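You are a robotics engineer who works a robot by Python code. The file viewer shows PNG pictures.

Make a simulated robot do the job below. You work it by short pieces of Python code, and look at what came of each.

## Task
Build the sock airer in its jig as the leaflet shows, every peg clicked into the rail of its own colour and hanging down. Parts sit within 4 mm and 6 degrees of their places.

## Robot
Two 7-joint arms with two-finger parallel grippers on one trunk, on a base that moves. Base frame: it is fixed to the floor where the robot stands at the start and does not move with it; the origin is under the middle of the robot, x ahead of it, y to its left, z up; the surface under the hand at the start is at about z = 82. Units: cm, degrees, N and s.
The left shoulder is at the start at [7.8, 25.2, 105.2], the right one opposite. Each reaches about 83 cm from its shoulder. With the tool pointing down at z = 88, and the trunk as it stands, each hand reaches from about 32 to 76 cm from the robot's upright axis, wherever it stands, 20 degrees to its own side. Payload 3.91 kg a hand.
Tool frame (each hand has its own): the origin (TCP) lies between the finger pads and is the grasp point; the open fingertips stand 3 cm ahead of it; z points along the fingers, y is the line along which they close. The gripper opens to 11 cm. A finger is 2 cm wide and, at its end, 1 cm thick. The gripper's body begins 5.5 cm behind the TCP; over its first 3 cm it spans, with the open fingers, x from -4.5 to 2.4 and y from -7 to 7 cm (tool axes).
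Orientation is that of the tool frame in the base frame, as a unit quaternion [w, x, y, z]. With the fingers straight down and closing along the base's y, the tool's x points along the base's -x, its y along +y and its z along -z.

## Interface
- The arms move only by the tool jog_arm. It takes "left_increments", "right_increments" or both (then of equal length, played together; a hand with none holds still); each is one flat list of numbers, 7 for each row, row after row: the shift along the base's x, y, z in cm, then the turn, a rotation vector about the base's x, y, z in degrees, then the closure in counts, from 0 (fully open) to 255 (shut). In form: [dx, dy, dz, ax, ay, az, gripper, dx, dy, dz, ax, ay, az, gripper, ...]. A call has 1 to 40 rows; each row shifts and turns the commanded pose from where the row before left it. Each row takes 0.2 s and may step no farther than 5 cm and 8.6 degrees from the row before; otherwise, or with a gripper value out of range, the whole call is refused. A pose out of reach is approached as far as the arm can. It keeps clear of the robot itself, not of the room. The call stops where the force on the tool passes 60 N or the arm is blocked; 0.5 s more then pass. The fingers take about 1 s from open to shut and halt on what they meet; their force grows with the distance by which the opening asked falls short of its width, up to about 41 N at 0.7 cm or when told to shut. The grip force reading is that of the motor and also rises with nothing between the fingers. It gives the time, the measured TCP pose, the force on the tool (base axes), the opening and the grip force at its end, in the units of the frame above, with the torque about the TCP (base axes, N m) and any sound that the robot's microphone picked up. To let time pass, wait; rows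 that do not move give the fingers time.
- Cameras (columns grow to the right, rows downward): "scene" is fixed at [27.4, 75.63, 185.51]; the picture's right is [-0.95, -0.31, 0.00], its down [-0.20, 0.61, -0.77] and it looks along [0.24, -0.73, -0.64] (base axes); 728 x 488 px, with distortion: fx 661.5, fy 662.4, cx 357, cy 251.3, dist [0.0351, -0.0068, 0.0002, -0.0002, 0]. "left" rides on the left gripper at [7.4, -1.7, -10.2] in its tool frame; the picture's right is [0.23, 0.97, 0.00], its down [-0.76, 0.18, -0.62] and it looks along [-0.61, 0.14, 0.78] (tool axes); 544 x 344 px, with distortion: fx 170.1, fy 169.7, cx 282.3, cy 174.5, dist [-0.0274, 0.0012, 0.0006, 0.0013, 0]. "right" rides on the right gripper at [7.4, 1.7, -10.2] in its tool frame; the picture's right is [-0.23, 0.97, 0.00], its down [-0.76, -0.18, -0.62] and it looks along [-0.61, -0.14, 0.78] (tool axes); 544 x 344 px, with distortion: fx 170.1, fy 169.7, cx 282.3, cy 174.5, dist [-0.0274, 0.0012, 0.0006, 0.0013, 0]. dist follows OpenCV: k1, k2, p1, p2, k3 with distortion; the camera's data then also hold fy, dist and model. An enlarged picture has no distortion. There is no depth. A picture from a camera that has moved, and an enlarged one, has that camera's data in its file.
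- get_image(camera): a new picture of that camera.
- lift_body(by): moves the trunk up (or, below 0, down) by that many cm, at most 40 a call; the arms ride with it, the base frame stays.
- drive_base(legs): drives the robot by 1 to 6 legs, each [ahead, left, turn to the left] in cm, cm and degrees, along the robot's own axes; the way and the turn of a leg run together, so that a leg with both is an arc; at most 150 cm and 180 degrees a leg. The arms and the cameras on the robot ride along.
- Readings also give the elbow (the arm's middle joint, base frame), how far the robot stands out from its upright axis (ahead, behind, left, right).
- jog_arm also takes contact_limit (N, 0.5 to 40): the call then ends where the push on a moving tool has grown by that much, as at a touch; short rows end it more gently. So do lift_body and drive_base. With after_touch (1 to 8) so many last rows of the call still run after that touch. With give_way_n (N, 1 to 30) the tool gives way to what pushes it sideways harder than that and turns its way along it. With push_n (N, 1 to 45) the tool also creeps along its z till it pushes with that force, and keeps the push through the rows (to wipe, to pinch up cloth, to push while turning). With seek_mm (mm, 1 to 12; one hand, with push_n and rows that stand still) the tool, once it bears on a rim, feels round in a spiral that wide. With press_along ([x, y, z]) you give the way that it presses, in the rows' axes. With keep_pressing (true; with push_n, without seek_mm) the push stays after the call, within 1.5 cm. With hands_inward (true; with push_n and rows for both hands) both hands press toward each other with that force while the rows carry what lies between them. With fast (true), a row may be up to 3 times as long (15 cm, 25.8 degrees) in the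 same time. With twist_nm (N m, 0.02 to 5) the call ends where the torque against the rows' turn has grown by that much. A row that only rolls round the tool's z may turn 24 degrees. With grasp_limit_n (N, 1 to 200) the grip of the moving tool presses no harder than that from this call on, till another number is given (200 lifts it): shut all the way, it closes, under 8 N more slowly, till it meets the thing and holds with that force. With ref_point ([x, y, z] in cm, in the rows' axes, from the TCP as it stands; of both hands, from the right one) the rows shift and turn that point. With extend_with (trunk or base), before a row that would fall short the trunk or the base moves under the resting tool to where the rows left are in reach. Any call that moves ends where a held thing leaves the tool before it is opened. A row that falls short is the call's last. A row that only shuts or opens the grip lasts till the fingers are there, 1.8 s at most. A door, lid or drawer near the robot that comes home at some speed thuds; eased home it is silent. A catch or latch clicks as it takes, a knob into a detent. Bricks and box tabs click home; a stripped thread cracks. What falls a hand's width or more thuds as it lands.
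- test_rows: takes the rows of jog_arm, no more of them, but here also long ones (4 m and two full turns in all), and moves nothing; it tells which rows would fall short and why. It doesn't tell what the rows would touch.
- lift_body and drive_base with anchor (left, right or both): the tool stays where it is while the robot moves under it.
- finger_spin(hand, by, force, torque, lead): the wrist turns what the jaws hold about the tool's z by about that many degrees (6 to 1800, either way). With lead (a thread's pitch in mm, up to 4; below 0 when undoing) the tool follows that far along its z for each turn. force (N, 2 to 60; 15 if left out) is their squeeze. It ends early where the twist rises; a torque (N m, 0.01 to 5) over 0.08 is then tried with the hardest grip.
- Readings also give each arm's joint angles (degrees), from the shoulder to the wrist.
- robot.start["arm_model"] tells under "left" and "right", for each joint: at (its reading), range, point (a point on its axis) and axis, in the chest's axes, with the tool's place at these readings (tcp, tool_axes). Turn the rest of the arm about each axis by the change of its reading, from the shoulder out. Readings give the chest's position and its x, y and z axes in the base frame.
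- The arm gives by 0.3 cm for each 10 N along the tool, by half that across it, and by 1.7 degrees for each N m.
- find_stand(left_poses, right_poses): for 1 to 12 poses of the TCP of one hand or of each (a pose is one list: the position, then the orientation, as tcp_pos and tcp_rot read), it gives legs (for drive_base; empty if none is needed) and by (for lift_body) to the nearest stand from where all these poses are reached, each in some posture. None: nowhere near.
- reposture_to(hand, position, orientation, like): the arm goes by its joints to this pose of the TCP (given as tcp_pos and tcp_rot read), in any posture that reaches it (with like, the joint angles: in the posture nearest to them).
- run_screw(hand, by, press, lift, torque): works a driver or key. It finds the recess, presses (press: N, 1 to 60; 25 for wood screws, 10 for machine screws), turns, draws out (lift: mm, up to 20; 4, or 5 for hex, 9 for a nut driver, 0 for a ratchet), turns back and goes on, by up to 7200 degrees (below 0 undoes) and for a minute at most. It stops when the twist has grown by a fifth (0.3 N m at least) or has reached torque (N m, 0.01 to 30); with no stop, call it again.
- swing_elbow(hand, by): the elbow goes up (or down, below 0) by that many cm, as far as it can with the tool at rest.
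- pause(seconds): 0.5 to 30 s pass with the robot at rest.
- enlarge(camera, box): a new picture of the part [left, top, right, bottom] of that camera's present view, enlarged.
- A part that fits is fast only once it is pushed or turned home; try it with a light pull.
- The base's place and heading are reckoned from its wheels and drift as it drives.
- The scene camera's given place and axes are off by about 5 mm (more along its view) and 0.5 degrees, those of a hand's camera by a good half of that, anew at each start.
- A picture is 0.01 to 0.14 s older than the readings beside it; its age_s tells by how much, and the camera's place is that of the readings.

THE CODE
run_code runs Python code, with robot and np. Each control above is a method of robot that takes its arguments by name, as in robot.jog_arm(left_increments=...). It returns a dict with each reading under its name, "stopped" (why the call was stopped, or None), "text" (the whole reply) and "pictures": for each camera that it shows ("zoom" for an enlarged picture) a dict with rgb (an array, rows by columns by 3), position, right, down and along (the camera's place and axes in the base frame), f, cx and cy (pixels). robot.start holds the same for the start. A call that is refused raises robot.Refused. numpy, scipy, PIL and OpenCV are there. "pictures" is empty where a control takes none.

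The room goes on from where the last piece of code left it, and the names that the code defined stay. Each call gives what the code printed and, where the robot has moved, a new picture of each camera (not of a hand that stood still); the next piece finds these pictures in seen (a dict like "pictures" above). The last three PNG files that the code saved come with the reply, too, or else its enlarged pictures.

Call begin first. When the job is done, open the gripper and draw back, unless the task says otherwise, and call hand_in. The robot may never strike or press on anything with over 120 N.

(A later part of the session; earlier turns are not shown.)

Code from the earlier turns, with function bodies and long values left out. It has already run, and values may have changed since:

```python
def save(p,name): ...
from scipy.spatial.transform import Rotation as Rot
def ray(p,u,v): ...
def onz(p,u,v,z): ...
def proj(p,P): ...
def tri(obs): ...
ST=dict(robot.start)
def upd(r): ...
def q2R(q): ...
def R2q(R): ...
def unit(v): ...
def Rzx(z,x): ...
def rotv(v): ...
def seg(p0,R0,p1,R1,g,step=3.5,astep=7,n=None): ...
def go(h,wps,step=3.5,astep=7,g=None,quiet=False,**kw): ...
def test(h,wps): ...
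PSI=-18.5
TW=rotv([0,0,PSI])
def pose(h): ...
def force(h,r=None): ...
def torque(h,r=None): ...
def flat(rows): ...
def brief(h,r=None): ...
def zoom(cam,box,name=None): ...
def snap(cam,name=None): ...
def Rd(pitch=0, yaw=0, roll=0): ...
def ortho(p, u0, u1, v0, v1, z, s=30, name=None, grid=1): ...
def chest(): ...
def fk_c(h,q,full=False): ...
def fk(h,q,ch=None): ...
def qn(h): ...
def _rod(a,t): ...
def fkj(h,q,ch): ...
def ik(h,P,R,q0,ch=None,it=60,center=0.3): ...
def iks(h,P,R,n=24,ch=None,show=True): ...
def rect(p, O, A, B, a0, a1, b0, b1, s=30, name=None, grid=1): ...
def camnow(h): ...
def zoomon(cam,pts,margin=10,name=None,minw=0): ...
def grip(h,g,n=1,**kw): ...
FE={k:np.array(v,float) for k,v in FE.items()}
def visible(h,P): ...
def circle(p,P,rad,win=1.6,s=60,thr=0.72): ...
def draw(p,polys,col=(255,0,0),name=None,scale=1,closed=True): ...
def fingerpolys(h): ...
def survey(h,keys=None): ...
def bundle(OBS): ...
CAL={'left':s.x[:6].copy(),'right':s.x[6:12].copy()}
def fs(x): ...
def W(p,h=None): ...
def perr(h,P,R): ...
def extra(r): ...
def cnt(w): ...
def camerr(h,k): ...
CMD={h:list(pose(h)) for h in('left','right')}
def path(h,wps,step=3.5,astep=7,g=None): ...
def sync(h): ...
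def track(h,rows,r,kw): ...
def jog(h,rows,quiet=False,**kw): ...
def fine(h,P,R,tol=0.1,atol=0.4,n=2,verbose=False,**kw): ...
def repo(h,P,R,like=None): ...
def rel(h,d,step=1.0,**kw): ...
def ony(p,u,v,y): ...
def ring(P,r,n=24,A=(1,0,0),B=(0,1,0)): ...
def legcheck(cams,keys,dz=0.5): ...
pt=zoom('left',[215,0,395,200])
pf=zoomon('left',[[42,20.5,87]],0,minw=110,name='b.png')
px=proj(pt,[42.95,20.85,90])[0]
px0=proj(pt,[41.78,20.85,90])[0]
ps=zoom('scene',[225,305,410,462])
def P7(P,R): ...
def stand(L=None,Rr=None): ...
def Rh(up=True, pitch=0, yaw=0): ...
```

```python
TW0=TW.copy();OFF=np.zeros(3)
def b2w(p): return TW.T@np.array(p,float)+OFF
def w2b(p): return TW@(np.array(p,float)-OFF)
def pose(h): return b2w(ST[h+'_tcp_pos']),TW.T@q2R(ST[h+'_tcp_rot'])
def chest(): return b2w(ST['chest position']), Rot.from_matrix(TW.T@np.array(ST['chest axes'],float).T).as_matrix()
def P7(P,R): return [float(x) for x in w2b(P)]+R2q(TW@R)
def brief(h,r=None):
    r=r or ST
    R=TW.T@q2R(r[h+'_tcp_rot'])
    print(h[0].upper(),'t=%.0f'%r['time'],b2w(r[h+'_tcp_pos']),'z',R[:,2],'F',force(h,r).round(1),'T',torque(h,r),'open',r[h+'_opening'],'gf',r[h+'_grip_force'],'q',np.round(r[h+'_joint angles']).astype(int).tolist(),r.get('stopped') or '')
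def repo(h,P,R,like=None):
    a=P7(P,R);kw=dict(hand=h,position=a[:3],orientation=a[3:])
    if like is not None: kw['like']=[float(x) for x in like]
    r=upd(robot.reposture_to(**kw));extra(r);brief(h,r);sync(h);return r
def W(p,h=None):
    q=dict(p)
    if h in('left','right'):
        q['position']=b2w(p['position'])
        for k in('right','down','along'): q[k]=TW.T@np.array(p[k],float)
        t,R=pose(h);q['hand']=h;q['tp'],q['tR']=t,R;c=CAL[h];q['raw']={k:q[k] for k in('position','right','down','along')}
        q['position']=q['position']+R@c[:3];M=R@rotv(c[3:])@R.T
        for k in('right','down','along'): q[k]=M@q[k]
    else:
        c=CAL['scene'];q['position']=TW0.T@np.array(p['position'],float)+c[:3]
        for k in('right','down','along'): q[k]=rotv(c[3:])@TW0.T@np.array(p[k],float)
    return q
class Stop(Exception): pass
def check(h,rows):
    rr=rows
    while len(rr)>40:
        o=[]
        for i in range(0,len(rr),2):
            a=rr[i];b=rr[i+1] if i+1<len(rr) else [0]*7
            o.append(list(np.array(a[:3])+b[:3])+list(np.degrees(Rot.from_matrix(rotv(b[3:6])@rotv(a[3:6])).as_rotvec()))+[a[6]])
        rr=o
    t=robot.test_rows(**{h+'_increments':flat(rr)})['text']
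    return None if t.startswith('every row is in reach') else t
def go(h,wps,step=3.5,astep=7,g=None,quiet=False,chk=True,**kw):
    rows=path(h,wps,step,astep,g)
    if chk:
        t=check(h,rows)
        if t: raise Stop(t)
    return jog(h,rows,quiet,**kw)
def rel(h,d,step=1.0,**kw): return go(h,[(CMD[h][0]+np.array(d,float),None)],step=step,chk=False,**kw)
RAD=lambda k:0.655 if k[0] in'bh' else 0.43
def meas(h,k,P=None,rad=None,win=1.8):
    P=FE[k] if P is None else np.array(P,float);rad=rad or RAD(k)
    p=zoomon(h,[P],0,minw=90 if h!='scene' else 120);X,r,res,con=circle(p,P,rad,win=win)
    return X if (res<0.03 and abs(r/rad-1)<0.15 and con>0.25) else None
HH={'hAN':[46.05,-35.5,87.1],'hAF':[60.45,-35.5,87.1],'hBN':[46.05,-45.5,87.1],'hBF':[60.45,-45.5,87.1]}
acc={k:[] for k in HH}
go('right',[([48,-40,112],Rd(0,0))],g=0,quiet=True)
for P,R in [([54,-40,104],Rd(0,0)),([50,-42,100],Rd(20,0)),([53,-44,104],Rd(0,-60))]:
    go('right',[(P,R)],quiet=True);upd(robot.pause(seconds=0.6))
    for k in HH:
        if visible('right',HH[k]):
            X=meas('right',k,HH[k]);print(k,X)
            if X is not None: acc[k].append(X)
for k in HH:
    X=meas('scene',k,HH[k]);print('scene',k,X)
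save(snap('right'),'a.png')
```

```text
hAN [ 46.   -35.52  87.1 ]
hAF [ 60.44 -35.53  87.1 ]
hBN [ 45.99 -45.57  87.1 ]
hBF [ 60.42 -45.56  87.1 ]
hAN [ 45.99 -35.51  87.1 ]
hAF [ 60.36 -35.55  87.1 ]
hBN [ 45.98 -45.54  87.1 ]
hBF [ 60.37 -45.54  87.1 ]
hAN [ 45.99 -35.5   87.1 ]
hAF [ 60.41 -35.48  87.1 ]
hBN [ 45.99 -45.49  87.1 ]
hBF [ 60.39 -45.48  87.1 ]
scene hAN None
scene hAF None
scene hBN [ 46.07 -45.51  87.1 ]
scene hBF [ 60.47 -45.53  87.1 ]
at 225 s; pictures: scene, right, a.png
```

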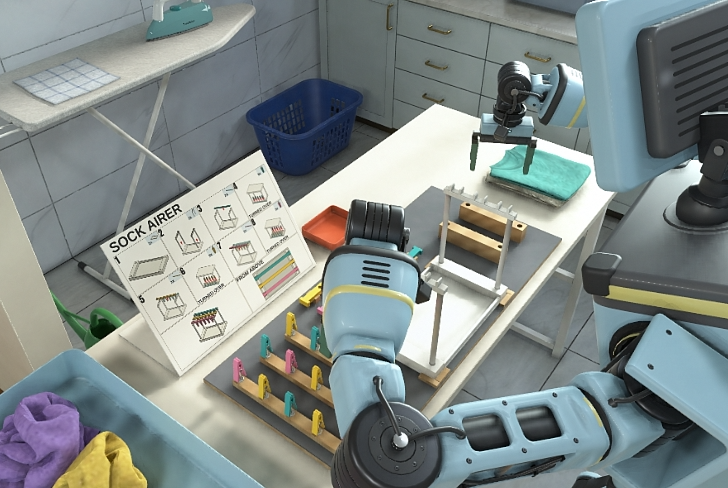

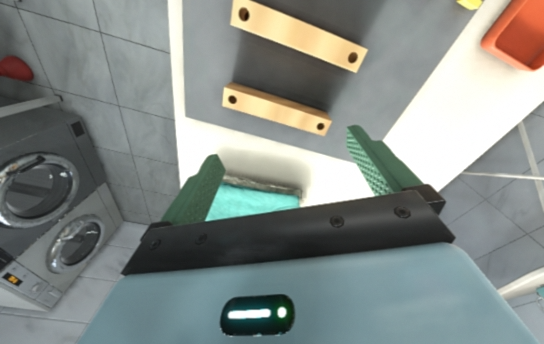

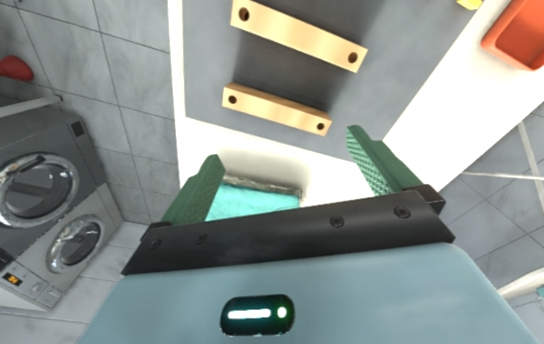

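```python
for k,P in dict(hAN=[46,-35.52,87.1],hAF=[60.4,-35.52,87.1],hBN=[46,-45.52,87.1],hBF=[60.4,-45.52,87.1]).items(): FE[k]=np.array(P)
for n,u in(('t',62.23),('p',67.23),('y',72.23)):
    for i in range(5): FE[n+str(i)]=np.array([u,-10.48+4.8*(2-i),85.13])
def regis(pairs):
    global TW,OFF,PSI
    A=np.array([a for a,b in pairs]);B=np.array([b for a,b in pairs])  # measured, nominal
    ca,cb=A.mean(0),B.mean(0);a=A-ca;b=B-cb
    th=np.arctan2((a[:,0]*b[:,1]-a[:,1]*b[:,0]).sum(),(a[:,0]*b[:,0]+a[:,1]*b[:,1]).sum())
    Rz=rotv([0,0,np.degrees(th)]);t=cb-Rz@ca;t[2]=0
    res=(A@Rz.T+t-B)[:,:2]
    print('regis n=%d yaw %.2f shift at features'%(len(A),np.degrees(th)),(cb-ca)[:2],'rms %.3f max %.2f'%(np.sqrt((res**2).mean()),np.abs(res).max()))
    TW=TW@Rz.T;OFF=Rz@OFF+t;PSI-=np.degrees(th)
    for h in CMD: CMD[h]=[Rz@CMD[h][0]+t,Rz@CMD[h][1]]
def collect(h,keys):
    upd(robot.pause(seconds=0.6));out=[]
    for k in keys:
        if visible(h,FE[k]):
            X=meas(h,k)
            if X is not None and np.linalg.norm(X-FE[k])<1.4: out.append((X,FE[k]))
    return out
def drive(a,l,t=0):
    r=upd(robot.drive_base(legs=[[a,l,t]]));extra(r);print(r['robot x, y, heading'],r['stopped'],b2w(list(r['robot x, y, heading'][:2])+[0]),r['robot x, y, heading'][2]-PSI)
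    sync('left');sync('right')
go('right',[([50,-36,114],Rd(0,0))],quiet=True)
drive(0,-7)
HK=['hAN','hAF','hBN','hBF']
prs=[]
for P,R in [([52,-38,112],Rd(0,0)),([54,-40,104],Rd(0,0))]:
    go('right',[(P,R)],quiet=True);prs+=collect('right',HK+['t4','t3','p4','p3','y4','y3'])
regis(prs)
save(snap('right'),'a.png')
```

```text
[-3.57, -10.94, -18.4] None [  0.09 -11.51   0.  ] 0.10000000000000142
regis n=14 yaw 0.08 shift at features [0.09 0.04] rms 0.051 max 0.11
at 232 s; pictures: scene, right, left, a.png
```

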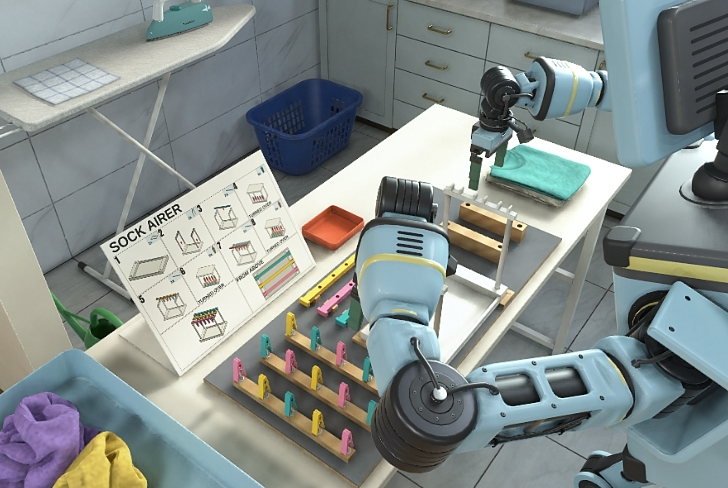

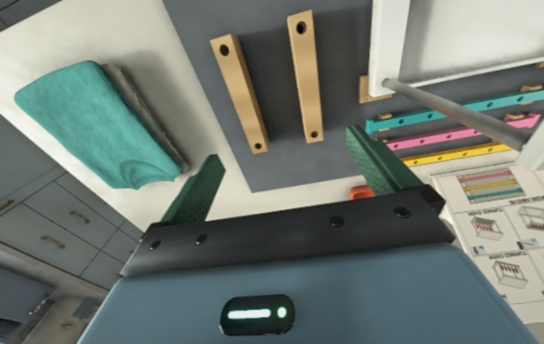

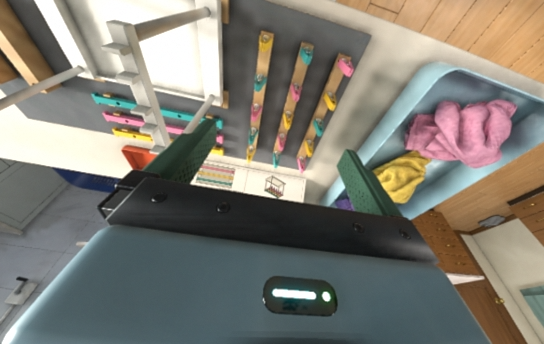

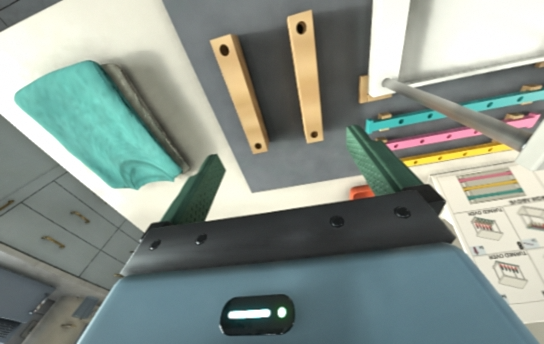

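```python
def sim(h,wps,q0=None,ch=None,show=True):
    q=qn(h) if q0 is None else np.array(q0,float);ch=ch or chest();p,R,_,_=fkj(h,q,ch);worst=999
    for P1,R1 in wps:
        rows=seg(p,R,P1,R1,0,4,10);mm=999;ee=0
        for w in rows:
            p=p+np.array(w[:3]);R=rotv(w[3:6])@R
            q,e,mg,pts=ik(h,p,R,q,ch,it=14,center=0.1);mm=min(mm,mg);ee=max(ee,e)
        worst=min(worst,mm)
        if show: print(np.array(P1),'z',R1[:,2],'q',np.round(q).astype(int).tolist(),'minmargin %.0f err %.1f'%(mm,ee),'elbow',pts[3].round(0),'wrist',pts[5].round(0))
    return q
def rollw(P,R,ang,n=2): return [(P,R@rotv([0,0,ang*(i+1)/n])) for i in range(n)]
print(qn('left'))
for sg in(1,-1):
    print('roll',sg)
    wps=[([50,20,104],Rd(0,90)),([50,20,104],Rh(True,-90)),([68,20.5,90],Rh(True,-50)),([42,20.5,98],Rh(True,-60)),([42,20.5,89],Rh(True,-60)),([40.5,20.5,88.6],Rh(True,0)),([40.5,20.5,102],Rh(True,0))]+rollw([40.5,20.5,102],Rh(True,0),180*sg)+[([35,12,101],Rh(False,0,-35)),([35,-3,101],Rh(False,0,-35)),([44,-10,100],Rh(False,10,0)),([52.5,-10,100],Rh(False,15,0)),([52.5,-20,101],Rh(False,15,-4)),([52.5,-1,101],Rh(False,15,4)),([44,-10,100],Rh(False,0,0)),([40,-20,101],Rh(False,0,0)),([40,-1,101],Rh(False,0,0))]
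    sim('left',wps)
```

```text
[ 125.1   60.8  -88.9  117.1  -84.    94.7 -123.8]
roll 1
[ 50  20 104] z [ 0.  0. -1.] q [116, 54, -96, 98, -86, 89, -47] minmargin 21 err 0.0 elbow [ 26.  39. 123.] wrist [ 50.  20. 123.]
[ 50  20 104] z [ 0.  0. -1.] q [115, 54, -96, 98, -86, 89, 43] minmargin 26 err 0.0 elbow [ 26.  39. 123.] wrist [ 50.  20. 123.]
[68.  20.5 90. ] z [ 0.64  0.   -0.77] q [93, 42, -94, 74, -128, 42, 50] minmargin 33 err 0.0 elbow [ 29.  34. 114.] wrist [ 56.  21. 105.]
[42.  20.5 98. ] z [ 0.5   0.   -0.87] q [92, 76, -86, 135, -128, 70, 65] minmargin 9 err 0.0 elbow [ 14.  45. 118.] wrist [ 32.  21. 114.]
[42.  20.5 89. ] z [ 0.5   0.   -0.87] q [79, 72, -89, 129, -143, 62, 70] minmargin 10 err 0.0 elbow [ 15.  44. 115.] wrist [ 32.  21. 105.]
[40.5 20.5 88.6] z [1. 0. 0.] q [-21, 43, -14, 144, -164, 53, 72] minmargin 0 err 33.3 elbow [-10.  35. 100.] wrist [14. 16. 98.]
[ 40.5  20.5 102. ] z [1. 0. 0.] q [-2, -3, 18, 142, -146, 35, -25] minmargin 0 err 0.1 elbow [-5. 12. 89.] wrist [ 21.  21. 102.]
[ 40.5  20.5 102. ] z [1. 0. 0.] q [-3, -1, 17, 142, -149, 33, -111] minmargin 2 err 0.0 elbow [-6. 14. 89.] wrist [ 21.  21. 102.]
[ 40.5  20.5 102. ] z [1. 0. 0.] q [-7, 12, 11, 142, -164, 28, -172] minmargin 0 err 2.4 elbow [-7. 21. 90.] wrist [ 21.  21. 102.]
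[ 35  12 101] z [ 0.82 -0.57  0.  ] q [-20, 51, 3, 142, -156, 2, -164] minmargin 0 err 0.0 elbow [ -7.  39. 102.] wrist [ 19.  23. 101.]
[ 35  -3 101] z [ 0.82 -0.57  0.  ] q [-2, 22, -25, 144, -164, 26, -172] minmargin 0 err 4.7 elbow [-4. 24. 90.] wrist [ 19.   8. 101.]
[ 44 -10 100] z [0.98 0.   0.17] q [-11, -23, -23, 117, -164, 0, -172] minmargin 0 err 20.7 elbow [-9. -1. 93.] wrist [22. -6. 93.]
[ 52.5 -10.  100. ] z [0.97 0.   0.26] q [11, -23, -11, 101, -164, -7, -172] minmargin 0 err 19.7 elbow [ 3. -0. 90.] wrist [33. -4. 91.]
[ 52.5 -20.  101. ] z [ 0.96 -0.07  0.26] q [11, -23, -14, 92, -164, -12, -172] minmargin 0 err 23.1 elbow [ 3. -0. 90.] wrist [33. -8. 87.]
[ 52.5  -1.  101. ] z [0.96 0.07 0.26] q [12, -23, -7, 110, -164, 0, -172] minmargin 0 err 21.2 elbow [ 3.  0. 90.] wrist [34. -0. 95.]
[ 44 -10 100] z [1. 0. 0.] q [-16, -23, -28, 128, -164, 24, -172] minmargin 0 err 23.0 elbow [-11.  -1.  95.] wrist [19. -6. 98.]
[ 40 -20 101] z [1. 0. 0.] q [-66, -23, -64, 127, -164, 7, -172] minmargin 0 err 42.4 elbow [-25.  -2. 117.] wrist [  0. -17. 107.]
[ 40  -1 101] z [1. 0. 0.] q [-13, -23, -22, 140, -164, 26, -172] minmargin 0 err 41.8 elbow [-9. -1. 94.] wrist [ 20.   0. 103.]
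roll -1
[ 50  20 104] z [ 0.  0. -1.] q [116, 54, -96, 98, -86, 89, -47] minmargin 21 err 0.0 elbow [ 26.  39. 123.] wrist [ 50.  20. 123.]
[ 50  20 104] z [ 0.  0. -1.] q [115, 54, -96, 98, -86, 89, 43] minmargin 26 err 0.0 elbow [ 26.  39. 123.] wrist [ 50.  20. 123.]
[68.  20.5 90. ] z [ 0.64  0.   -0.77] q [93, 42, -94, 74, -128, 42, 50] minmargin 33 err 0.0 elbow [ 29.  34. 114.] wrist [ 56.  21. 105.]
[42.  20.5 98. ] z [ 0.5   0.   -0.87] q [92, 76, -86, 135, -128, 70, 65] minmargin 9 err 0.0 elbow [ 14.  45. 118.] wrist [ 32.  21. 114.]
[42.  20.5 89. ] z [ 0.5   0.   -0.87] q [79, 72, -89, 129, -143, 62, 70] minmargin 10 err 0.0 elbow [ 15.  44. 115.] wrist [ 32.  21. 105.]
[40.5 20.5 88.6] z [1. 0. 0.] q [-21, 43, -14, 144, -164, 53, 72] minmargin 0 err 33.3 elbow [-10.  35. 100.] wrist [14. 16. 98.]
[ 40.5  20.5 102. ] z [1. 0. 0.] q [-2, -3, 18, 142, -146, 35, -25] minmargin 0 err 0.1 elbow [-5. 12. 89.] wrist [ 21.  21. 102.]
[ 40.5  20.5 102. ] z [1. 0. 0.] q [2, -14, 24, 142, -137, 42, 50] minmargin 2 err 0.0 elbow [-3.  7. 89.] wrist [ 21.  20. 102.]
[ 40.5  20.5 102. ] z [1. 0. 0.] q [3, -17, 26, 142, -135, 45, 136] minmargin 2 err 0.0 elbow [-2.  5. 89.] wrist [ 21.  20. 102.]
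[ 35  12 101] z [ 0.82 -0.57  0.  ] q [-10, 7, 19, 142, -98, 48, 125] minmargin 1 err 0.0 elbow [-9. 18. 91.] wrist [ 19.  23. 101.]
[ 35  -3 101] z [ 0.82 -0.57  0.  ] q [-12, -9, -10, 144, -133, 44, 127] minmargin 0 err 0.7 elbow [-10.   7.  91.] wrist [ 19.   8. 101.]
[ 44 -10 100] z [0.98 0.   0.17] q [-6, -23, -25, 115, -132, -7, 94] minmargin 0 err 3.9 elbow [-6. -1. 92.] wrist [24. -8. 94.]
[ 52.5 -10.  100. ] z [0.97 0.   0.26] q [20, -13, -30, 99, -100, -27, 81] minmargin 0 err 1.5 elbow [ 8.  5. 89.] wrist [ 34. -10.  95.]
[ 52.5 -20.  101. ] z [ 0.96 -0.07  0.26] q [33, -12, -48, 87, -92, -44, 82] minmargin 11 err 0.0 elbow [14.  4. 90.] wrist [ 34. -19.  96.]
[ 52.5  -1.  101. ] z [0.96 0.07 0.26] q [30, 12, -42, 109, -76, -48, 78] minmargin 16 err 0.0 elbow [13. 19. 89.] wrist [34. -2. 96.]
[ 44 -10 100] z [1. 0. 0.] q [23, 4, -53, 119, -65, -60, 56] minmargin 25 err 0.0 elbow [ 9. 13. 88.] wrist [ 25. -10. 100.]
[ 40 -20 101] z [1. 0. 0.] q [25, -9, -64, 108, -75, -69, 59] minmargin 14 err 0.0 elbow [ 9.  6. 89.] wrist [ 21. -20. 101.]
[ 40  -1 101] z [1. 0. 0.] q [18, 21, -51, 136, -59, -63, 58] minmargin 8 err 0.0 elbow [ 6. 23. 89.] wrist [ 21.  -1. 101.]
at 232 s; pictures: none, as the robot has not moved
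```

```python
def chs(u=0,v=-11.5,z=121.45):
    bow=np.interp(z,[106.35,121.45,126.4],[32.83,18.17,13.3]);uu=np.interp(z,[106.35,121.45,126.4],[6.2,2.1,0.7])
    return np.array([u+uu,v,z]),rotv([0,bow,0])
for ch in(chs(0,-11.5,126.4),chs(-4,-8,121.45)):
    print(ch[0])
    q0,e,mg,_=ik('left',[50,20,104],Rh(True,-90),[115,54,-96,98,94,-89,-137],ch);print(q0,e,mg)
    wps=[([67,28,90],Rh(True,-45)),([42,20.5,98],Rh(True,-55)),([42,20.5,89],Rh(True,-45)),([40.5,20.5,88.6],Rh(True,0)),([42,20.5,94],Rh(True,0)),([43,20.5,103],Rh(True,0))]+rollw([43,20.5,103],Rh(True,0),-180)+[([35,12,101],Rh(False,0,-35)),([35,-3,98],Rh(False,0,-35)),([44,-10,100],Rh(False,10,0)),([52.5,-10,100],Rh(False,15,0)),([52.5,-20,101],Rh(False,15,-4)),([52.5,-1,101],Rh(False,15,4)),([44,-10,100],Rh(False,0,0)),([40,-20,101],Rh(False,0,0)),([40,-1,101],Rh(False,0,0))]
    sim('left',wps,q0,ch)
```

```text
[  0.7 -11.5 126.4]
[ 100.73   52.58  -91.38   94.57   88.17  -86.73 -137.95] 1.4598471873939774e-14 28.26571651208903
[67 28 90] z [ 0.71  0.   -0.71] q [81, 45, -92, 64, 50, -27, -135] minmargin 31 err 0.0 elbow [ 26.  35. 116.] wrist [ 54.  28. 103.]
[42.  20.5 98. ] z [ 0.57  0.   -0.82] q [78, 74, -88, 132, 36, -63, -109] minmargin 12 err 0.0 elbow [ 14.  45. 121.] wrist [ 31.  20. 114.]
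[42.  20.5 89. ] z [ 0.71  0.   -0.71] q [61, 69, -89, 124, 3, -54, -92] minmargin 14 err 0.0 elbow [ 13.  44. 116.] wrist [ 29.  20. 102.]
[40.5 20.5 88.6] z [1. 0. 0.] q [33, 60, -82, 108, -71, -69, -52] minmargin 21 err 0.0 elbow [ 10.  41. 108.] wrist [21. 20. 89.]
[42.  20.5 94. ] z [1. 0. 0.] q [35, 65, -77, 117, -65, -66, -59] minmargin 27 err 0.0 elbow [  9.  43. 111.] wrist [23. 20. 94.]
[ 43.   20.5 103. ] z [1. 0. 0.] q [38, 73, -70, 131, -52, -64, -69] minmargin 13 err 0.0 elbow [  9.  45. 115.] wrist [ 24.  20. 103.]
[ 43.   20.5 103. ] z [1. 0. 0.] q [25, 70, -55, 131, -53, -60, 18] minmargin 13 err 0.0 elbow [  7.  44. 113.] wrist [ 24.  20. 103.]
[ 43.   20.5 103. ] z [1. 0. 0.] q [11, 65, -37, 131, -52, -54, 102] minmargin 13 err 0.0 elbow [  4.  43. 110.] wrist [ 24.  20. 103.]
[ 35  12 101] z [ 0.82 -0.57  0.  ] q [2, 73, -39, 132, -92, -30, 137] minmargin 11 err 0.0 elbow [  3.  45. 114.] wrist [ 19.  23. 101.]
[35 -3 98] z [ 0.82 -0.57  0.  ] q [12, 43, -53, 129, -64, -27, 86] minmargin 11 err 0.0 elbow [  4.  35. 100.] wrist [19.  8. 98.]
[ 44 -10 100] z [0.98 0.   0.17] q [19, 6, -54, 105, -85, -54, 82] minmargin 19 err 0.0 elbow [ 7. 15. 93.] wrist [ 25. -10.  97.]
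[ 52.5 -10.  100. ] z [0.97 0.   0.26] q [32, 5, -53, 89, -87, -53, 94] minmargin 28 err 0.0 elbow [15. 14. 95.] wrist [ 34. -10.  95.]
[ 52.5 -20.  101. ] z [ 0.96 -0.07  0.26] q [39, -6, -61, 76, -86, -57, 96] minmargin 17 err 0.0 elbow [18.  8. 97.] wrist [ 34. -19.  96.]
[ 52.5  -1.  101. ] z [0.96 0.07 0.26] q [32, 18, -54, 99, -78, -57, 93] minmargin 22 err 0.0 elbow [15. 22. 96.] wrist [34. -2. 96.]
[ 44 -10 100] z [1. 0. 0.] q [24, 9, -58, 110, -67, -64, 70] minmargin 32 err 0.0 elbow [10. 16. 94.] wrist [ 25. -10. 100.]
[ 40 -20 101] z [1. 0. 0.] q [24, -5, -66, 100, -75, -70, 70] minmargin 18 err 0.0 elbow [10.  8. 94.] wrist [ 21. -20. 101.]
[ 40  -1 101] z [1. 0. 0.] q [16, 24, -54, 126, -64, -63, 71] minmargin 18 err 0.0 elbow [ 6. 25. 95.] wrist [ 21.  -1. 101.]
[ -1.9   -8.   121.45]
[ 112.09   45.3   -92.12   88.32   92.73  -90.76 -137.02] 3.040651584129964e-14 24.240994988378745
[67 28 90] z [ 0.71  0.   -0.71] q [92, 42, -93, 65, 54, -34, -136] minmargin 32 err 0.0 elbow [ 26.  37. 113.] wrist [ 54.  28. 103.]
[42.  20.5 98. ] z [ 0.57  0.   -0.82] q [94, 67, -88, 131, 45, -71, -109] minmargin 13 err 0.0 elbow [ 15.  47. 117.] wrist [ 31.  20. 114.]
[42.  20.5 89. ] z [ 0.71  0.   -0.71] q [77, 65, -92, 127, 14, -62, -96] minmargin 13 err 0.0 elbow [ 14.  46. 112.] wrist [ 29.  20. 102.]
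[40.5 20.5 88.6] z [1. 0. 0.] q [48, 60, -85, 116, -62, -70, -62] minmargin 16 err 0.0 elbow [ 10.  44. 104.] wrist [21. 20. 89.]
[42.  20.5 94. ] z [1. 0. 0.] q [50, 63, -80, 124, -54, -68, -69] minmargin 20 err 0.0 elbow [ 10.  46. 106.] wrist [23. 20. 94.]
[ 43.   20.5 103. ] z [1. 0. 0.] q [56, 68, -72, 135, -39, -67, -80] minmargin 9 err 0.0 elbow [ 10.  47. 110.] wrist [ 24.  20. 103.]
[ 43.   20.5 103. ] z [1. 0. 0.] q [38, 65, -52, 135, -39, -62, 3] minmargin 9 err 0.0 elbow [  7.  46. 106.] wrist [ 24.  20. 103.]
[ 43.   20.5 103. ] z [1. 0. 0.] q [19, 53, -28, 135, -35, -52, 77] minmargin 9 err 0.0 elbow [  3.  43. 100.] wrist [ 24.  20. 103.]
[ 35  12 101] z [ 0.82 -0.57  0.  ] q [5, 60, -23, 139, -47, -16, 90] minmargin 5 err 0.0 elbow [ -1.  46. 103.] wrist [ 19.  23. 101.]
[35 -3 98] z [ 0.82 -0.57  0.  ] q [27, 37, -56, 132, -41, -34, 65] minmargin 5 err 0.0 elbow [ 6. 35. 93.] wrist [19.  8. 98.]
[ 44 -10 100] z [0.98 0.   0.17] q [30, 0, -54, 104, -78, -55, 72] minmargin 16 err 0.0 elbow [ 8. 15. 89.] wrist [ 25. -10.  97.]
[ 52.5 -10.  100. ] z [0.97 0.   0.26] q [43, 0, -53, 87, -80, -54, 86] minmargin 23 err 0.0 elbow [16. 15. 91.] wrist [ 34. -10.  95.]
[ 52.5 -20.  101. ] z [ 0.96 -0.07  0.26] q [52, -11, -62, 72, -79, -58, 91] minmargin 12 err 0.0 elbow [19.  8. 95.] wrist [ 34. -19.  96.]
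[ 52.5  -1.  101. ] z [0.96 0.07 0.26] q [45, 14, -55, 98, -70, -60, 85] minmargin 17 err 0.0 elbow [16. 23. 92.] wrist [34. -2. 96.]
[ 44 -10 100] z [1. 0. 0.] q [38, 3, -60, 108, -60, -69, 64] minmargin 26 err 0.0 elbow [13. 16. 90.] wrist [ 25. -10. 100.]
[ 40 -20 101] z [1. 0. 0.] q [39, -11, -68, 97, -67, -76, 65] minmargin 12 err 0.0 elbow [12.  8. 91.] wrist [ 21. -20. 101.]
[ 40  -1 101] z [1. 0. 0.] q [31, 17, -56, 127, -56, -69, 61] minmargin 17 err 0.0 elbow [ 9. 25. 89.] wrist [ 21.  -1. 101.]
at 232 s; pictures: none, as the robot has not moved
```

```python
go('right',[([46,-42,114],Rd(0,0))],quiet=True)
r=upd(robot.lift_body(by=5));extra(r);sync('left');sync('right');print(chest())
go('left',[([48,24,122],Rd(15,0))])
q,e,mg,_=ik('left',[50,24,120],Rh(True,-70),[115,54,-96,98,94,-89,-137]);print(q,e,mg)
repo('left',[50,24,120],Rh(True,-70),q)
```

```text
(array([ -1.33, -11.78, 126.09]), array([[ 0.99, -0.01,  0.13],
       [ 0.01,  1.  ,  0.  ],
       [-0.13,  0.  ,  0.99]]))
L t=235 [ 48.13  23.96 122.46] z [ 0.26 -0.   -0.97] F [0.6 0.1 0. ] T [ 0.05 -0.02  0.  ] open 10.98 gf 0.0 q [98, 57, -65, 98, -96, 104, -142] 
[ 110.95   60.29  -87.6    99.41   86.51  -87.39 -141.26] 4.007665584652025e-14 27.60952975254358
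L t=242 [ 49.98  24.07 119.96] z [ 0.34  0.   -0.94] F [0.  0.5 0.4] T [ 0.02  0.03 -0.01] open 10.98 gf 0.0 q [108, 60, -84, 99, 85, -89, -141]
at 242 s; pictures: scene, right, left
```

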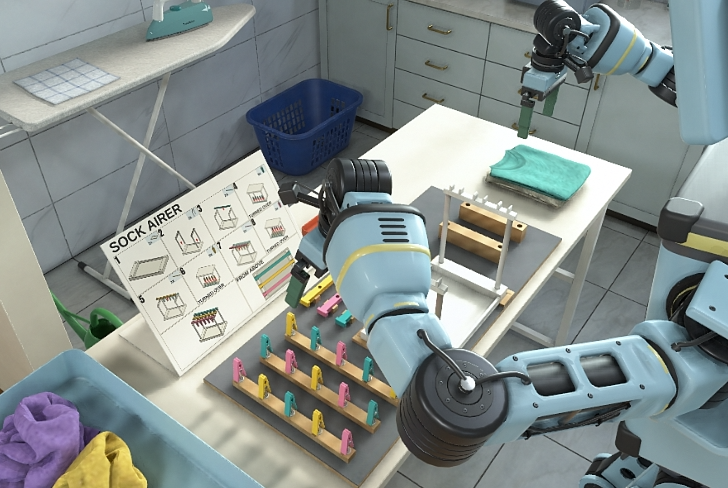

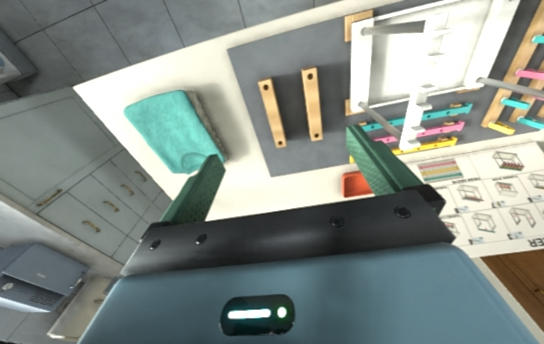

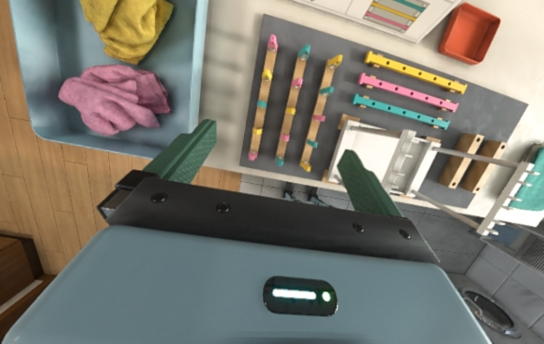

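```python
def boxpts(lo,hi,s=0.5):
    ax=[np.linspace(l,h,max(2,int(np.ceil((h-l)/s))+1)) for l,h in zip(lo,hi)]
    G=np.stack(np.meshgrid(*ax,indexing='ij'),-1).reshape(-1,3)
    m=np.any((G==np.array(lo,float))|(G==np.array(hi,float)),1);return G[m]
def handpts(h,w):
    parts={}
    parts['finger']=np.vstack([boxpts([-1.05,min(sg*w/2,sg*(w/2+t)),z0],[1.05,max(sg*w/2,sg*(w/2+t)),z1]) for sg in(1,-1) for t,z0,z1 in((1.0,0.3,3.0),(1.5,-5.5,0.3))])
    parts['body']=boxpts([-2.4,-5.8,-10.5],[2.4,5.8,-5.5],0.6)
    parts['motor']=boxpts([-4.5,-3,-10],[-2.4,3,-5.5],0.7)
    th=np.linspace(0,2*np.pi,32,endpoint=False)
    parts['neck']=np.array([[3.35*np.cos(t),3.35*np.sin(t),z] for t in th for z in np.arange(-16,-10.4,0.55)])
    return parts
def sdbox(P,lo,hi):
    d=np.maximum(np.array(lo)-P,P-np.array(hi));return np.linalg.norm(np.maximum(d,0),axis=1)+np.minimum(d.max(1),0)
def sdcyl(P,c,r,z0,z1):
    d=np.stack([np.hypot(P[:,0]-c[0],P[:,1]-c[1])-r,np.maximum(z0-P[:,2],P[:,2]-z1)],1);return np.linalg.norm(np.maximum(d,0),axis=1)+np.minimum(d.max(1),0)
UC,VC=47.75,-10.48
SLOT={'t':UC+5.5,'y':UC,'p':UC-5.5}
PEGU=[42.3,48.8,55.3,61.8,68.3];PEGV=[13.05,20.55,28.05]
HOLD={(r,i):c for r,row in enumerate(['ytpty','tpypt','pytyp']) for i,c in enumerate(row)}
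MOUNTED=set();HUNG=set();LYING={'t':62.23,'p':67.23,'y':72.23}
def env():
    E={'table':('b',[33.3,-110,70],[100,90,82.05]),'board':('b',[35.5,-52,82],[76,33,83.05]),'floor':('b',[38.6,-25.8,83],[56.9,4.8,83.9]),
       'rimN':('b',[38.6,-25.8,83],[39.5,4.8,85.4]),'rimF':('b',[56,-25.8,83],[56.9,4.8,85.4]),
       'holders':('b',[44.6,-47,83],[61.8,-34,87.15]),'leaflet':('b',[80,-8,82],[95,37,108]),'tray':('b',[75,-25,82],[86,-10,85]),'tub':('b',[33,40,82],[90,80,97])}
    for n,v in(('L',3.02),('R',-23.98)):
        E['end'+n]=('b',[38.6,v-2.1,83],[56.9,v+2.1,85.8]);E['bar'+n]=('b',[39.55,v-0.75,104.9],[55.95,v+0.75,107.5])
        E['legN'+n]=('c',[40.55,v],0.6,85,105);E['legF'+n]=('c',[54.95,v],0.6,85,105)
    for c in MOUNTED: E['rail'+c]=('b',[SLOT[c]-0.8,-25.6,106.1],[SLOT[c]+0.8,4.6,107.5])
    for c,u in LYING.items(): E['lying'+c]=('b',[u-0.8,-25.6,83],[u+0.8,4.6,85.15])
    for c,i in HUNG:
        v=VC+4.8*(2-i);E['hung%s%d'%(c,i)]=('b',[SLOT[c]-0.6,v-0.75,100.4],[SLOT[c]+0.6,v+0.75,106]);E['hungw%s%d'%(c,i)]=('b',[SLOT[c]-0.7,v-1.15,103.8],[SLOT[c]+0.7,v+1.15,106])
    for r,v in enumerate(PEGV): E['strip%d'%r]=('b',[41,v-1.15,83],[69.6,v+1.15,84.75])
    for (r,i),c in HOLD.items():
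        E['peg%d%d'%(r,i)]=('b',[PEGU[i]-0.6,PEGV[r]-0.75,84.7],[PEGU[i]+0.6,PEGV[r]+0.75,90.4]);E['pegw%d%d'%(r,i)]=('b',[PEGU[i]-0.7,PEGV[r]-1.15,84.7],[PEGU[i]+0.7,PEGV[r]+1.15,87])
    return E
def sd(P,e): return sdbox(P,*e[1:]) if e[0]=='b' else sdcyl(P,*e[1:])
def clear(h,wps,w=None,start=None,arm=True,held=None,skip=(),top=4,show=True,step=1.0):
    p,R=start or CMD[h];w=ST[h+'_opening'] if w is None else w
    parts=handpts(h,w)
    if held is not None: parts['held']=held
    E={k:v for k,v in env().items() if not k.startswith(tuple(skip))} if skip else env()
    best={};q=qn(h);ch=chest();poses=[(p,R,0)]
    for n,wp in enumerate(wps):
        p1=p if wp[0] is None else np.array(wp[0],float);R1=R if wp[1] is None else wp[1]
        for r_ in seg(p,R,p1,R1,0,step,4*step): p=p+np.array(r_[:3]);R=rotv(r_[3:6])@R;poses.append((p,R,n))
    for j,(p,R,n) in enumerate(poses):
        S={k:(p+v@R.T,0) for k,v in parts.items()}
        S['cam']=((p+R@np.array([7.9,-2.1 if h=='left' else 2.1,-11.3]))[None],2.1);S['wrist']=((p+R@np.array([0,0,-19.]))[None],5.3)
        if arm and (j%3==0 or j==len(poses)-1):
            q,e,mg,pts=ik(h,p,R,q,ch,it=10,center=0.1);S['forearm']=(pts[5]+np.linspace(0.15,1,14)[:,None]*(pts[3]-pts[5]),5.3)
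        for k,(P,r) in S.items():
            c=P.mean(0)[None];rad=np.linalg.norm(P-c,axis=1).max()+r
            for ek,e in E.items():
                if sd(c,e)[0]-rad>3: continue
                d=sd(P,e).min()-r
                if d<best.get((k,ek),(9,))[0]: best[(k,ek)]=(d,n)
    L=sorted(best.items(),key=lambda x:x[1][0])
    if show: print('clear:',', '.join('%s-%s %.1f@%d'%(k[0],k[1],v[0],v[1]) for k,v in L[:top]) or '>3')
    return L[0][1][0] if L else 3
MOUNTED={'t'}
for i,yaw in((0,4),(4,-4)):
  for pitch,d in((15,0.5),(15,1.2),(20,1.0),(10,1.0)):
    R=Rh(False,pitch,yaw);G=np.array([SLOT['t'],VC+4.8*(2-i),102.25]);P=G-R[:,2]*d
    print(i,pitch,d,end=' ');clear('left',[(P,R)],2.2,start=(P-[0,0,1.6],R),arm=False)
MOUNTED={'t','y'}
for i,yaw in((0,4),(4,-4)):
  for pitch,d in((0,2.4),(0,2.6)):
    R=Rh(False,pitch,yaw);G=np.array([SLOT['y'],VC+4.8*(2-i),102.25]);P=G-R[:,2]*d
    print(i,pitch,d,end=' ');clear('left',[(P,R)],2.2,start=(P-[0,0,1.6],R),arm=False)
MOUNTED=set()
```

```text
0 15 0.5 clear: body-legNL 0.6@0, motor-barL 0.6@0, neck-legNL 0.8@0, finger-legFL 1.1@0
0 15 1.2 clear: body-legNL -0.1@0, motor-barL 0.7@0, neck-legNL 0.8@0, finger-legFL 1.1@0
0 20 1.0 clear: body-legNL 0.2@0, neck-legNL 0.8@0, motor-barL 0.9@0, finger-legFL 1.1@0
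0 10 1.0 clear: body-legNL 0.1@0, motor-barL 0.7@0, neck-legNL 0.8@0, finger-legFL 1.1@0
4 15 0.5 clear: body-legNR 0.6@0, motor-barR 0.6@0, neck-legNR 0.8@0, finger-legFR 1.1@0
4 15 1.2 clear: body-legNR -0.1@0, motor-barR 0.7@0, neck-legNR 0.8@0, cam-legNR 0.9@0
4 20 1.0 clear: body-legNR 0.2@0, neck-legNR 0.8@0, motor-barR 0.9@0, finger-legFR 1.1@0
4 10 1.0 clear: body-legNR 0.1@0, cam-legNR 0.4@0, motor-barR 0.7@0, neck-legNR 0.8@0
0 0 2.4 clear: body-barL 0.2@0, body-legNL 0.4@0, motor-barL 0.7@0, motor-legNL 1.1@0
0 0 2.6 clear: body-barL 0.3@0, body-legNL 0.6@0, motor-barL 0.7@0, finger-legNL 1.2@0
4 0 2.4 clear: body-barR 0.2@0, body-legNR 0.4@0, motor-barR 0.7@0, motor-legNR 1.1@0
4 0 2.6 clear: body-barR 0.3@0, body-legNR 0.6@0, motor-barR 0.7@0, finger-legNR 1.2@0
at 242 s; pictures: none, as the robot has not moved
```

```python
w1=[([46,20.5,104],Rh(True,-50)),([43,20.5,104],Rh(True,-15))]
clear('left',w1);go('left',w1,g=cnt(1.6))
P=np.array([43,20.5,104.]);R0=Rh(True,-15)
w2=[(P,Rh(True,0))]+rollw(P,Rh(True,0),-180)
clear('left',w2);go('left',w2)
w3=[([35,13,101],Rh(False,0,-30)),([35,-3,100.5],Rh(False,0,-30)),([40,-10.5,100.5],Rh(False,5,0)),([46,-10.5,100.5],Rh(False,15,0))]
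if clear('left',w3)>1: go('left',w3,step=2.5,astep=5)
```

```text
clear: >3
L t=244 [ 43.06  20.49 103.95] z [ 0.97 -0.   -0.26] F [-0.1 -0.7  0.5] T [-0.01 -0.03 -0.01] open 1.57 gf 0.1 q [69, 76, -97, 134, -23, -61, -76] 
clear: >3
L t=250 [ 43.06  20.49 103.97] z [ 1. -0.  0.] F [-0.  -0.5  0.2] T [0.02 0.02 0.01] open 1.57 gf 0.1 q [42, 72, -76, 129, -48, -62, 111] 
clear: finger-legNL 1.5@1, cam-rimN 2.7@3, finger-barL 3.3@1
L t=255 [ 46.02 -10.44 100.66] z [ 0.97 -0.    0.26] F [ 0.6 -0.4 -0.4] T [-0.01 -0.01  0.01] open 1.57 gf 0.2 q [40, 14, -80, 96, -70, -77, 94]
at 255 s; pictures: scene, left
```

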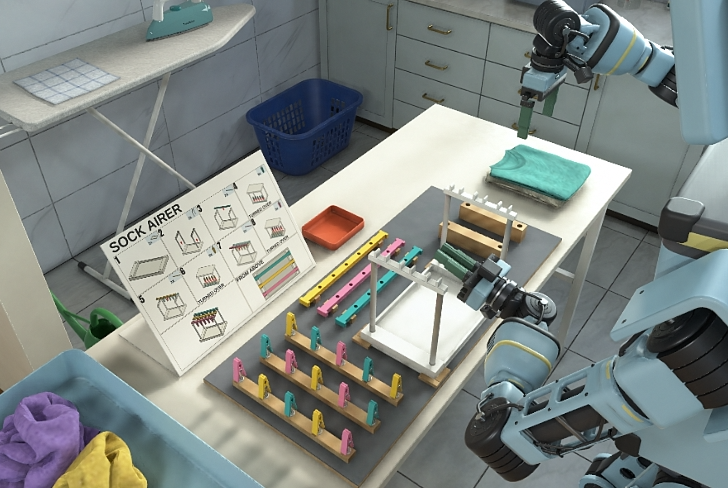

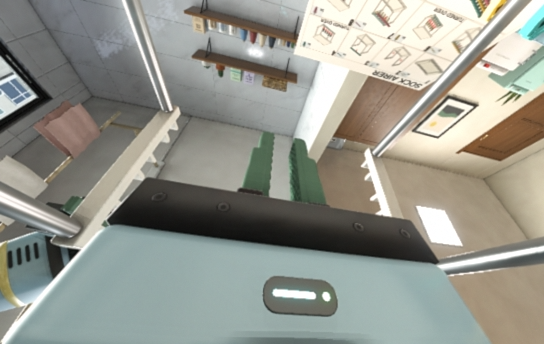

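```python
def tgt(c,i,pitch,d,yaw,z=102.25):
    R=Rh(False,pitch,yaw);G=np.array([SLOT[c],VC+4.8*(2-i),z]);return G-R[:,2]*d,R
for i,yaw in((4,-4),(0,4)):
    Pm,Rm=tgt('t',2,15,0.2,0,100.6);P,R=tgt('t',i,15,0.2,yaw,100.6)
    w=[(Pm,Rm),(P,R),(P+[0,0,1.65],R)]
    clear('left',w)
    go('left',w[:1],step=2,quiet=True);go('left',w[1:],step=0.7,contact_limit=3)
    upd(robot.pause(seconds=0.6));brief('left')
    zoom('scene',[360,180,560,380],'a%d.png'%i)
    if ST['stopped']: break
    go('left',[(P,R),(Pm,Rm)],step=1.5,quiet=True)
```

```text
clear: motor-barR 0.6@2, body-legNR 0.8@1, neck-legNR 0.8@2, finger-legFR 1.4@2
L t=261 [ 53.2  -19.97 102.28] z [ 0.96 -0.06  0.26] F [0.3 0.5 0.3] T [ 0.01 -0.01  0.03] open 1.57 gf 0.1 q [49, -2, -78, 72, -67, -69, 100] 
L t=262 [ 53.2  -19.99 102.29] z [ 0.96 -0.06  0.26] F [-0.2  1.1  0.6] T [ 0.01 -0.04 -0.02] open 1.57 gf 0.1 q [49, -2, -78, 72, -67, -69, 100] 
clear: motor-barL 0.6@2, body-legNL 0.8@1, neck-legNL 0.8@2, finger-legFL 1.4@2
L t=269 [ 53.01  -0.8  102.26] z [0.96 0.07 0.26] F [ 0.  -0.9 -0.2] T [-0.02 -0.01 -0.02] open 1.57 gf 0.1 q [45, 24, -73, 96, -64, -71, 99] 
L t=270 [ 53.02  -0.79 102.25] z [0.96 0.07 0.26] F [1.2 0.4 0.3] T [ 0.02 -0.03  0.  ] open 1.57 gf 0.1 q [45, 24, -73, 96, -64, -71, 99]
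at 272 s; pictures: scene, left, a4.png, a0.png
```

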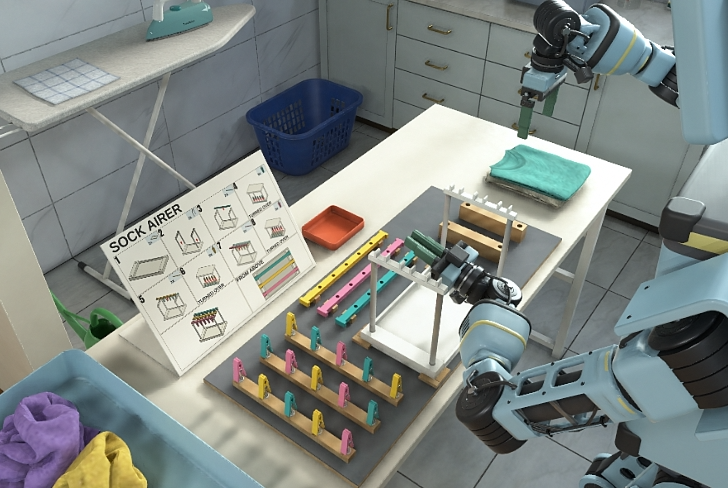

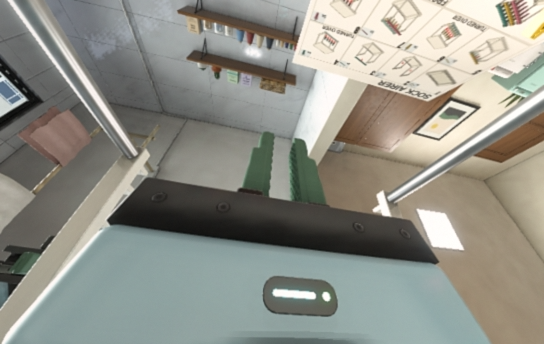

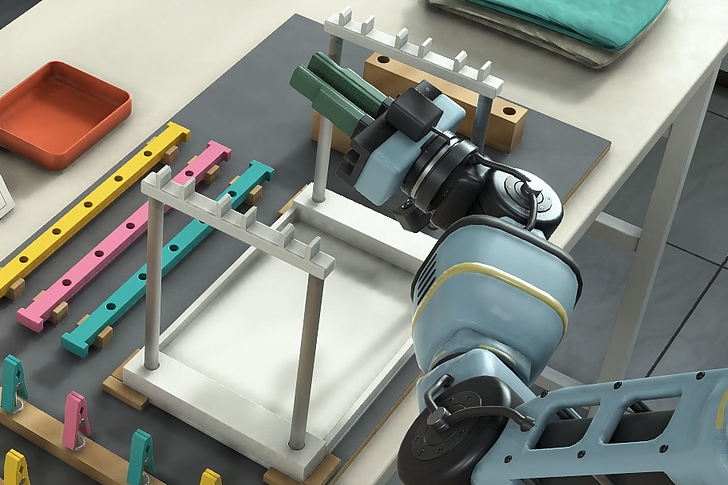

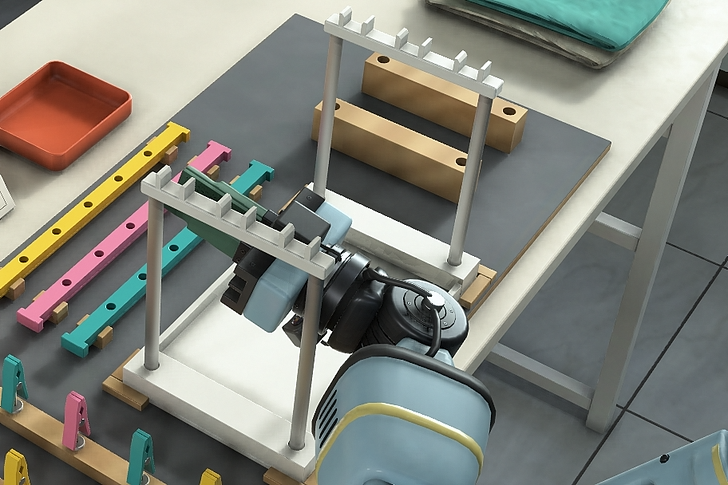

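```python
for i,yaw in((4,-4),(0,4)):
    Pm,Rm=tgt('y',2,0,2.4,0,100.5);P,R=tgt('y',i,0,2.4,yaw,100.5)
    w=[(Pm-[2,0,0],Rm),(P-[1.5,0,0],R),(P,R),(P+[0,0,1.65],R)]
    clear('left',w)
    go('left',w[:2],step=2,quiet=True);go('left',w[2:],step=0.5,contact_limit=3)
    upd(robot.pause(seconds=0.6));brief('left')
    zoom('scene',[380,190,540,330],'a%d.png'%i)
    if ST['stopped']: break
    go('left',[(P,R),(P-[1.5,0,0],R),(Pm-[2,0,0],Rm)],step=1.5,quiet=True)
w=[([40,-10.5,100.5],Rh(False,0,0)),([34.5,-3,100.5],Rh(False,0,-30)),([34.5,13,101],Rh(False,0,-30)),([43,20.5,104],Rh(False,0,0))]
if clear('left',w)>1: go('left',w,step=3,astep=6)
```

```text
clear: body-barR 0.3@3, body-legNR 0.4@2, motor-barR 0.7@2, motor-legNR 1.1@2
L t=277 [ 45.38 -20.11 102.1 ] z [ 1.   -0.07  0.  ] F [ 0.3  0.4 -0.5] T [-0.02  0.    0.05] open 1.57 gf 0.0 q [42, 1, -77, 95, -53, -78, 79] 
L t=277 [ 45.39 -20.09 102.07] z [ 1.   -0.07  0.  ] F [0.6 0.1 0. ] T [-0.02  0.    0.02] open 1.57 gf 0.2 q [42, 1, -77, 95, -53, -78, 79] 
clear: body-barL 0.3@3, body-legNL 0.4@2, motor-barL 0.7@2, motor-legNL 1.1@2
L t=284 [ 45.42  -1.02 102.27] z [ 1.    0.07 -0.01] F [ 0.1  0.3 -0.3] T [-0.03 -0.01  0.02] open 1.57 gf 0.0 q [38, 29, -72, 117, -49, -79, 82] 
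L t=284 [ 45.43  -1.03 102.26] z [ 1.    0.07 -0.  ] F [ 0.1 -0.4  0. ] T [-0.01 -0.    0.  ] open 1.57 gf 0.1 q [38, 29, -72, 117, -49, -79, 82] 
clear: finger-legNL 2.0@2, finger-barL 3.5@2
L t=291 [ 42.96  20.53 104.02] z [ 1. -0.  0.] F [-0.5 -0.7  0.5] T [ 0.01  0.03 -0.01] open 1.57 gf 0.0 q [41, 72, -75, 129, -48, -62, 111]
at 291 s; pictures: scene, left, a4.png, a0.png
```

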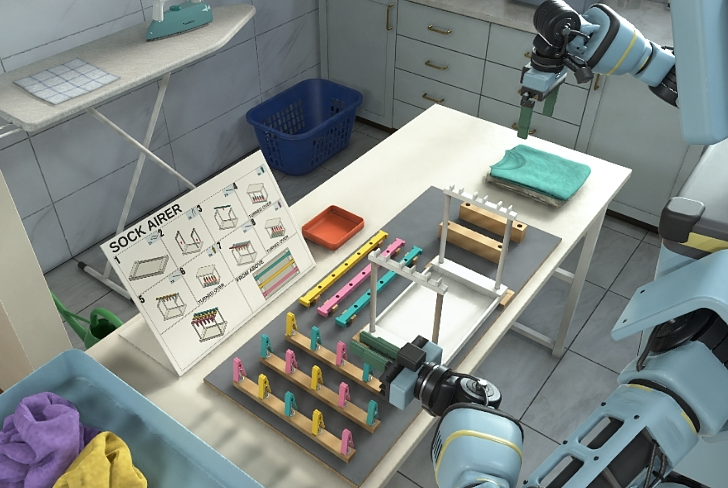

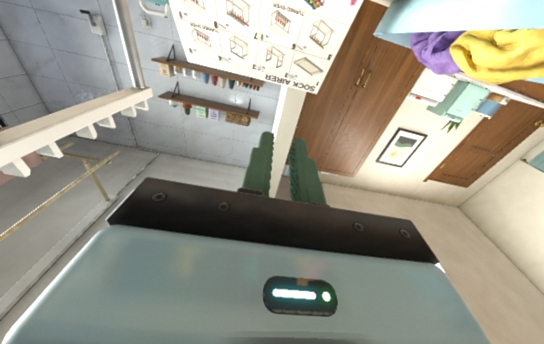

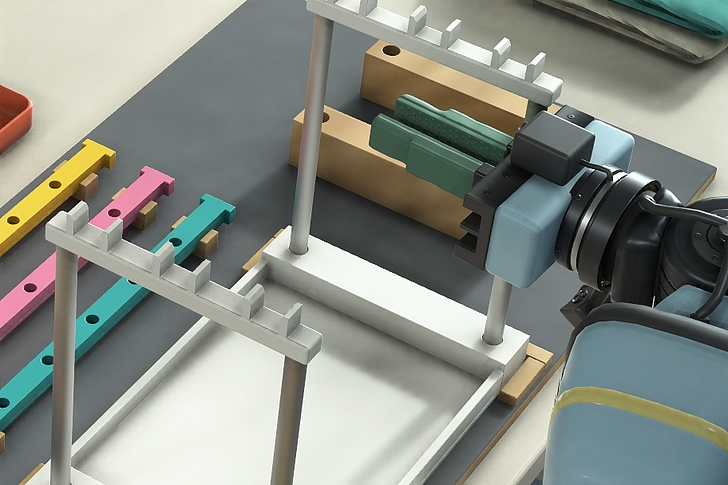

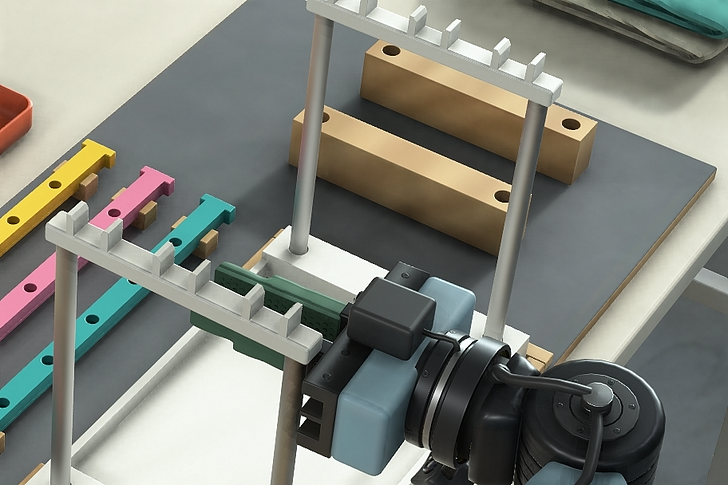

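```python
RL=Rd(0,-90)   # tool down, closing along u, camera on the +v side
P=np.array([43,20.5,104.])
go('left',[(P+[2,2,8],Rh(False,0,0)@rotv([0,0,90])),([42,24,120],RL)])
go('right',[([42,-42,118],Rd(0,-90))])
drive(12,0)
prs=[]
for P,R in [([54,-42,112],Rd(0,-90)),([56,-42,104],Rd(0,-30))]:
    go('right',[(P,R)],quiet=True);prs+=collect('right',HK+['t4','t3','p4','p3','y4','y3'])
regis(prs)
go('right',[([54,-42,118],RL)])
save(snap('right'),'a.png')
```

```text
L t=297 [ 42.26  24.03 119.96] z [-0. -0. -1.] F [-0.1  0.2 -0.2] T [-0.03 -0.   -0.05] open 1.57 gf 0.1 q [99, 60, -70, 101, 96, -111, -48] 
R t=300 [ 41.66 -42.14 118.5 ] z [ 0.   -0.01 -1.  ] F [-0.2 -0.6  0.5] T [-0.03 -0.01 -0.01] open 10.98 gf 0.2 q [105, 57, -80, 107, -81, 105, -39] 
[7.46, -14.97, -18.5] None [ 11.89 -11.85   0.  ] 0.0757639557360612
regis n=10 yaw 0.16 shift at features [-0.01  0.06] rms 0.058 max 0.13
R t=308 [ 54.04 -41.84 117.95] z [ 0. -0. -1.] F [-0.3 -0.   0.8] T [-0.01 -0.03 -0.03] open 10.98 gf 0.0 q [105, 56, -81, 106, -82, 104, -39]
at 308 s; pictures: scene, right, left, a.png
```

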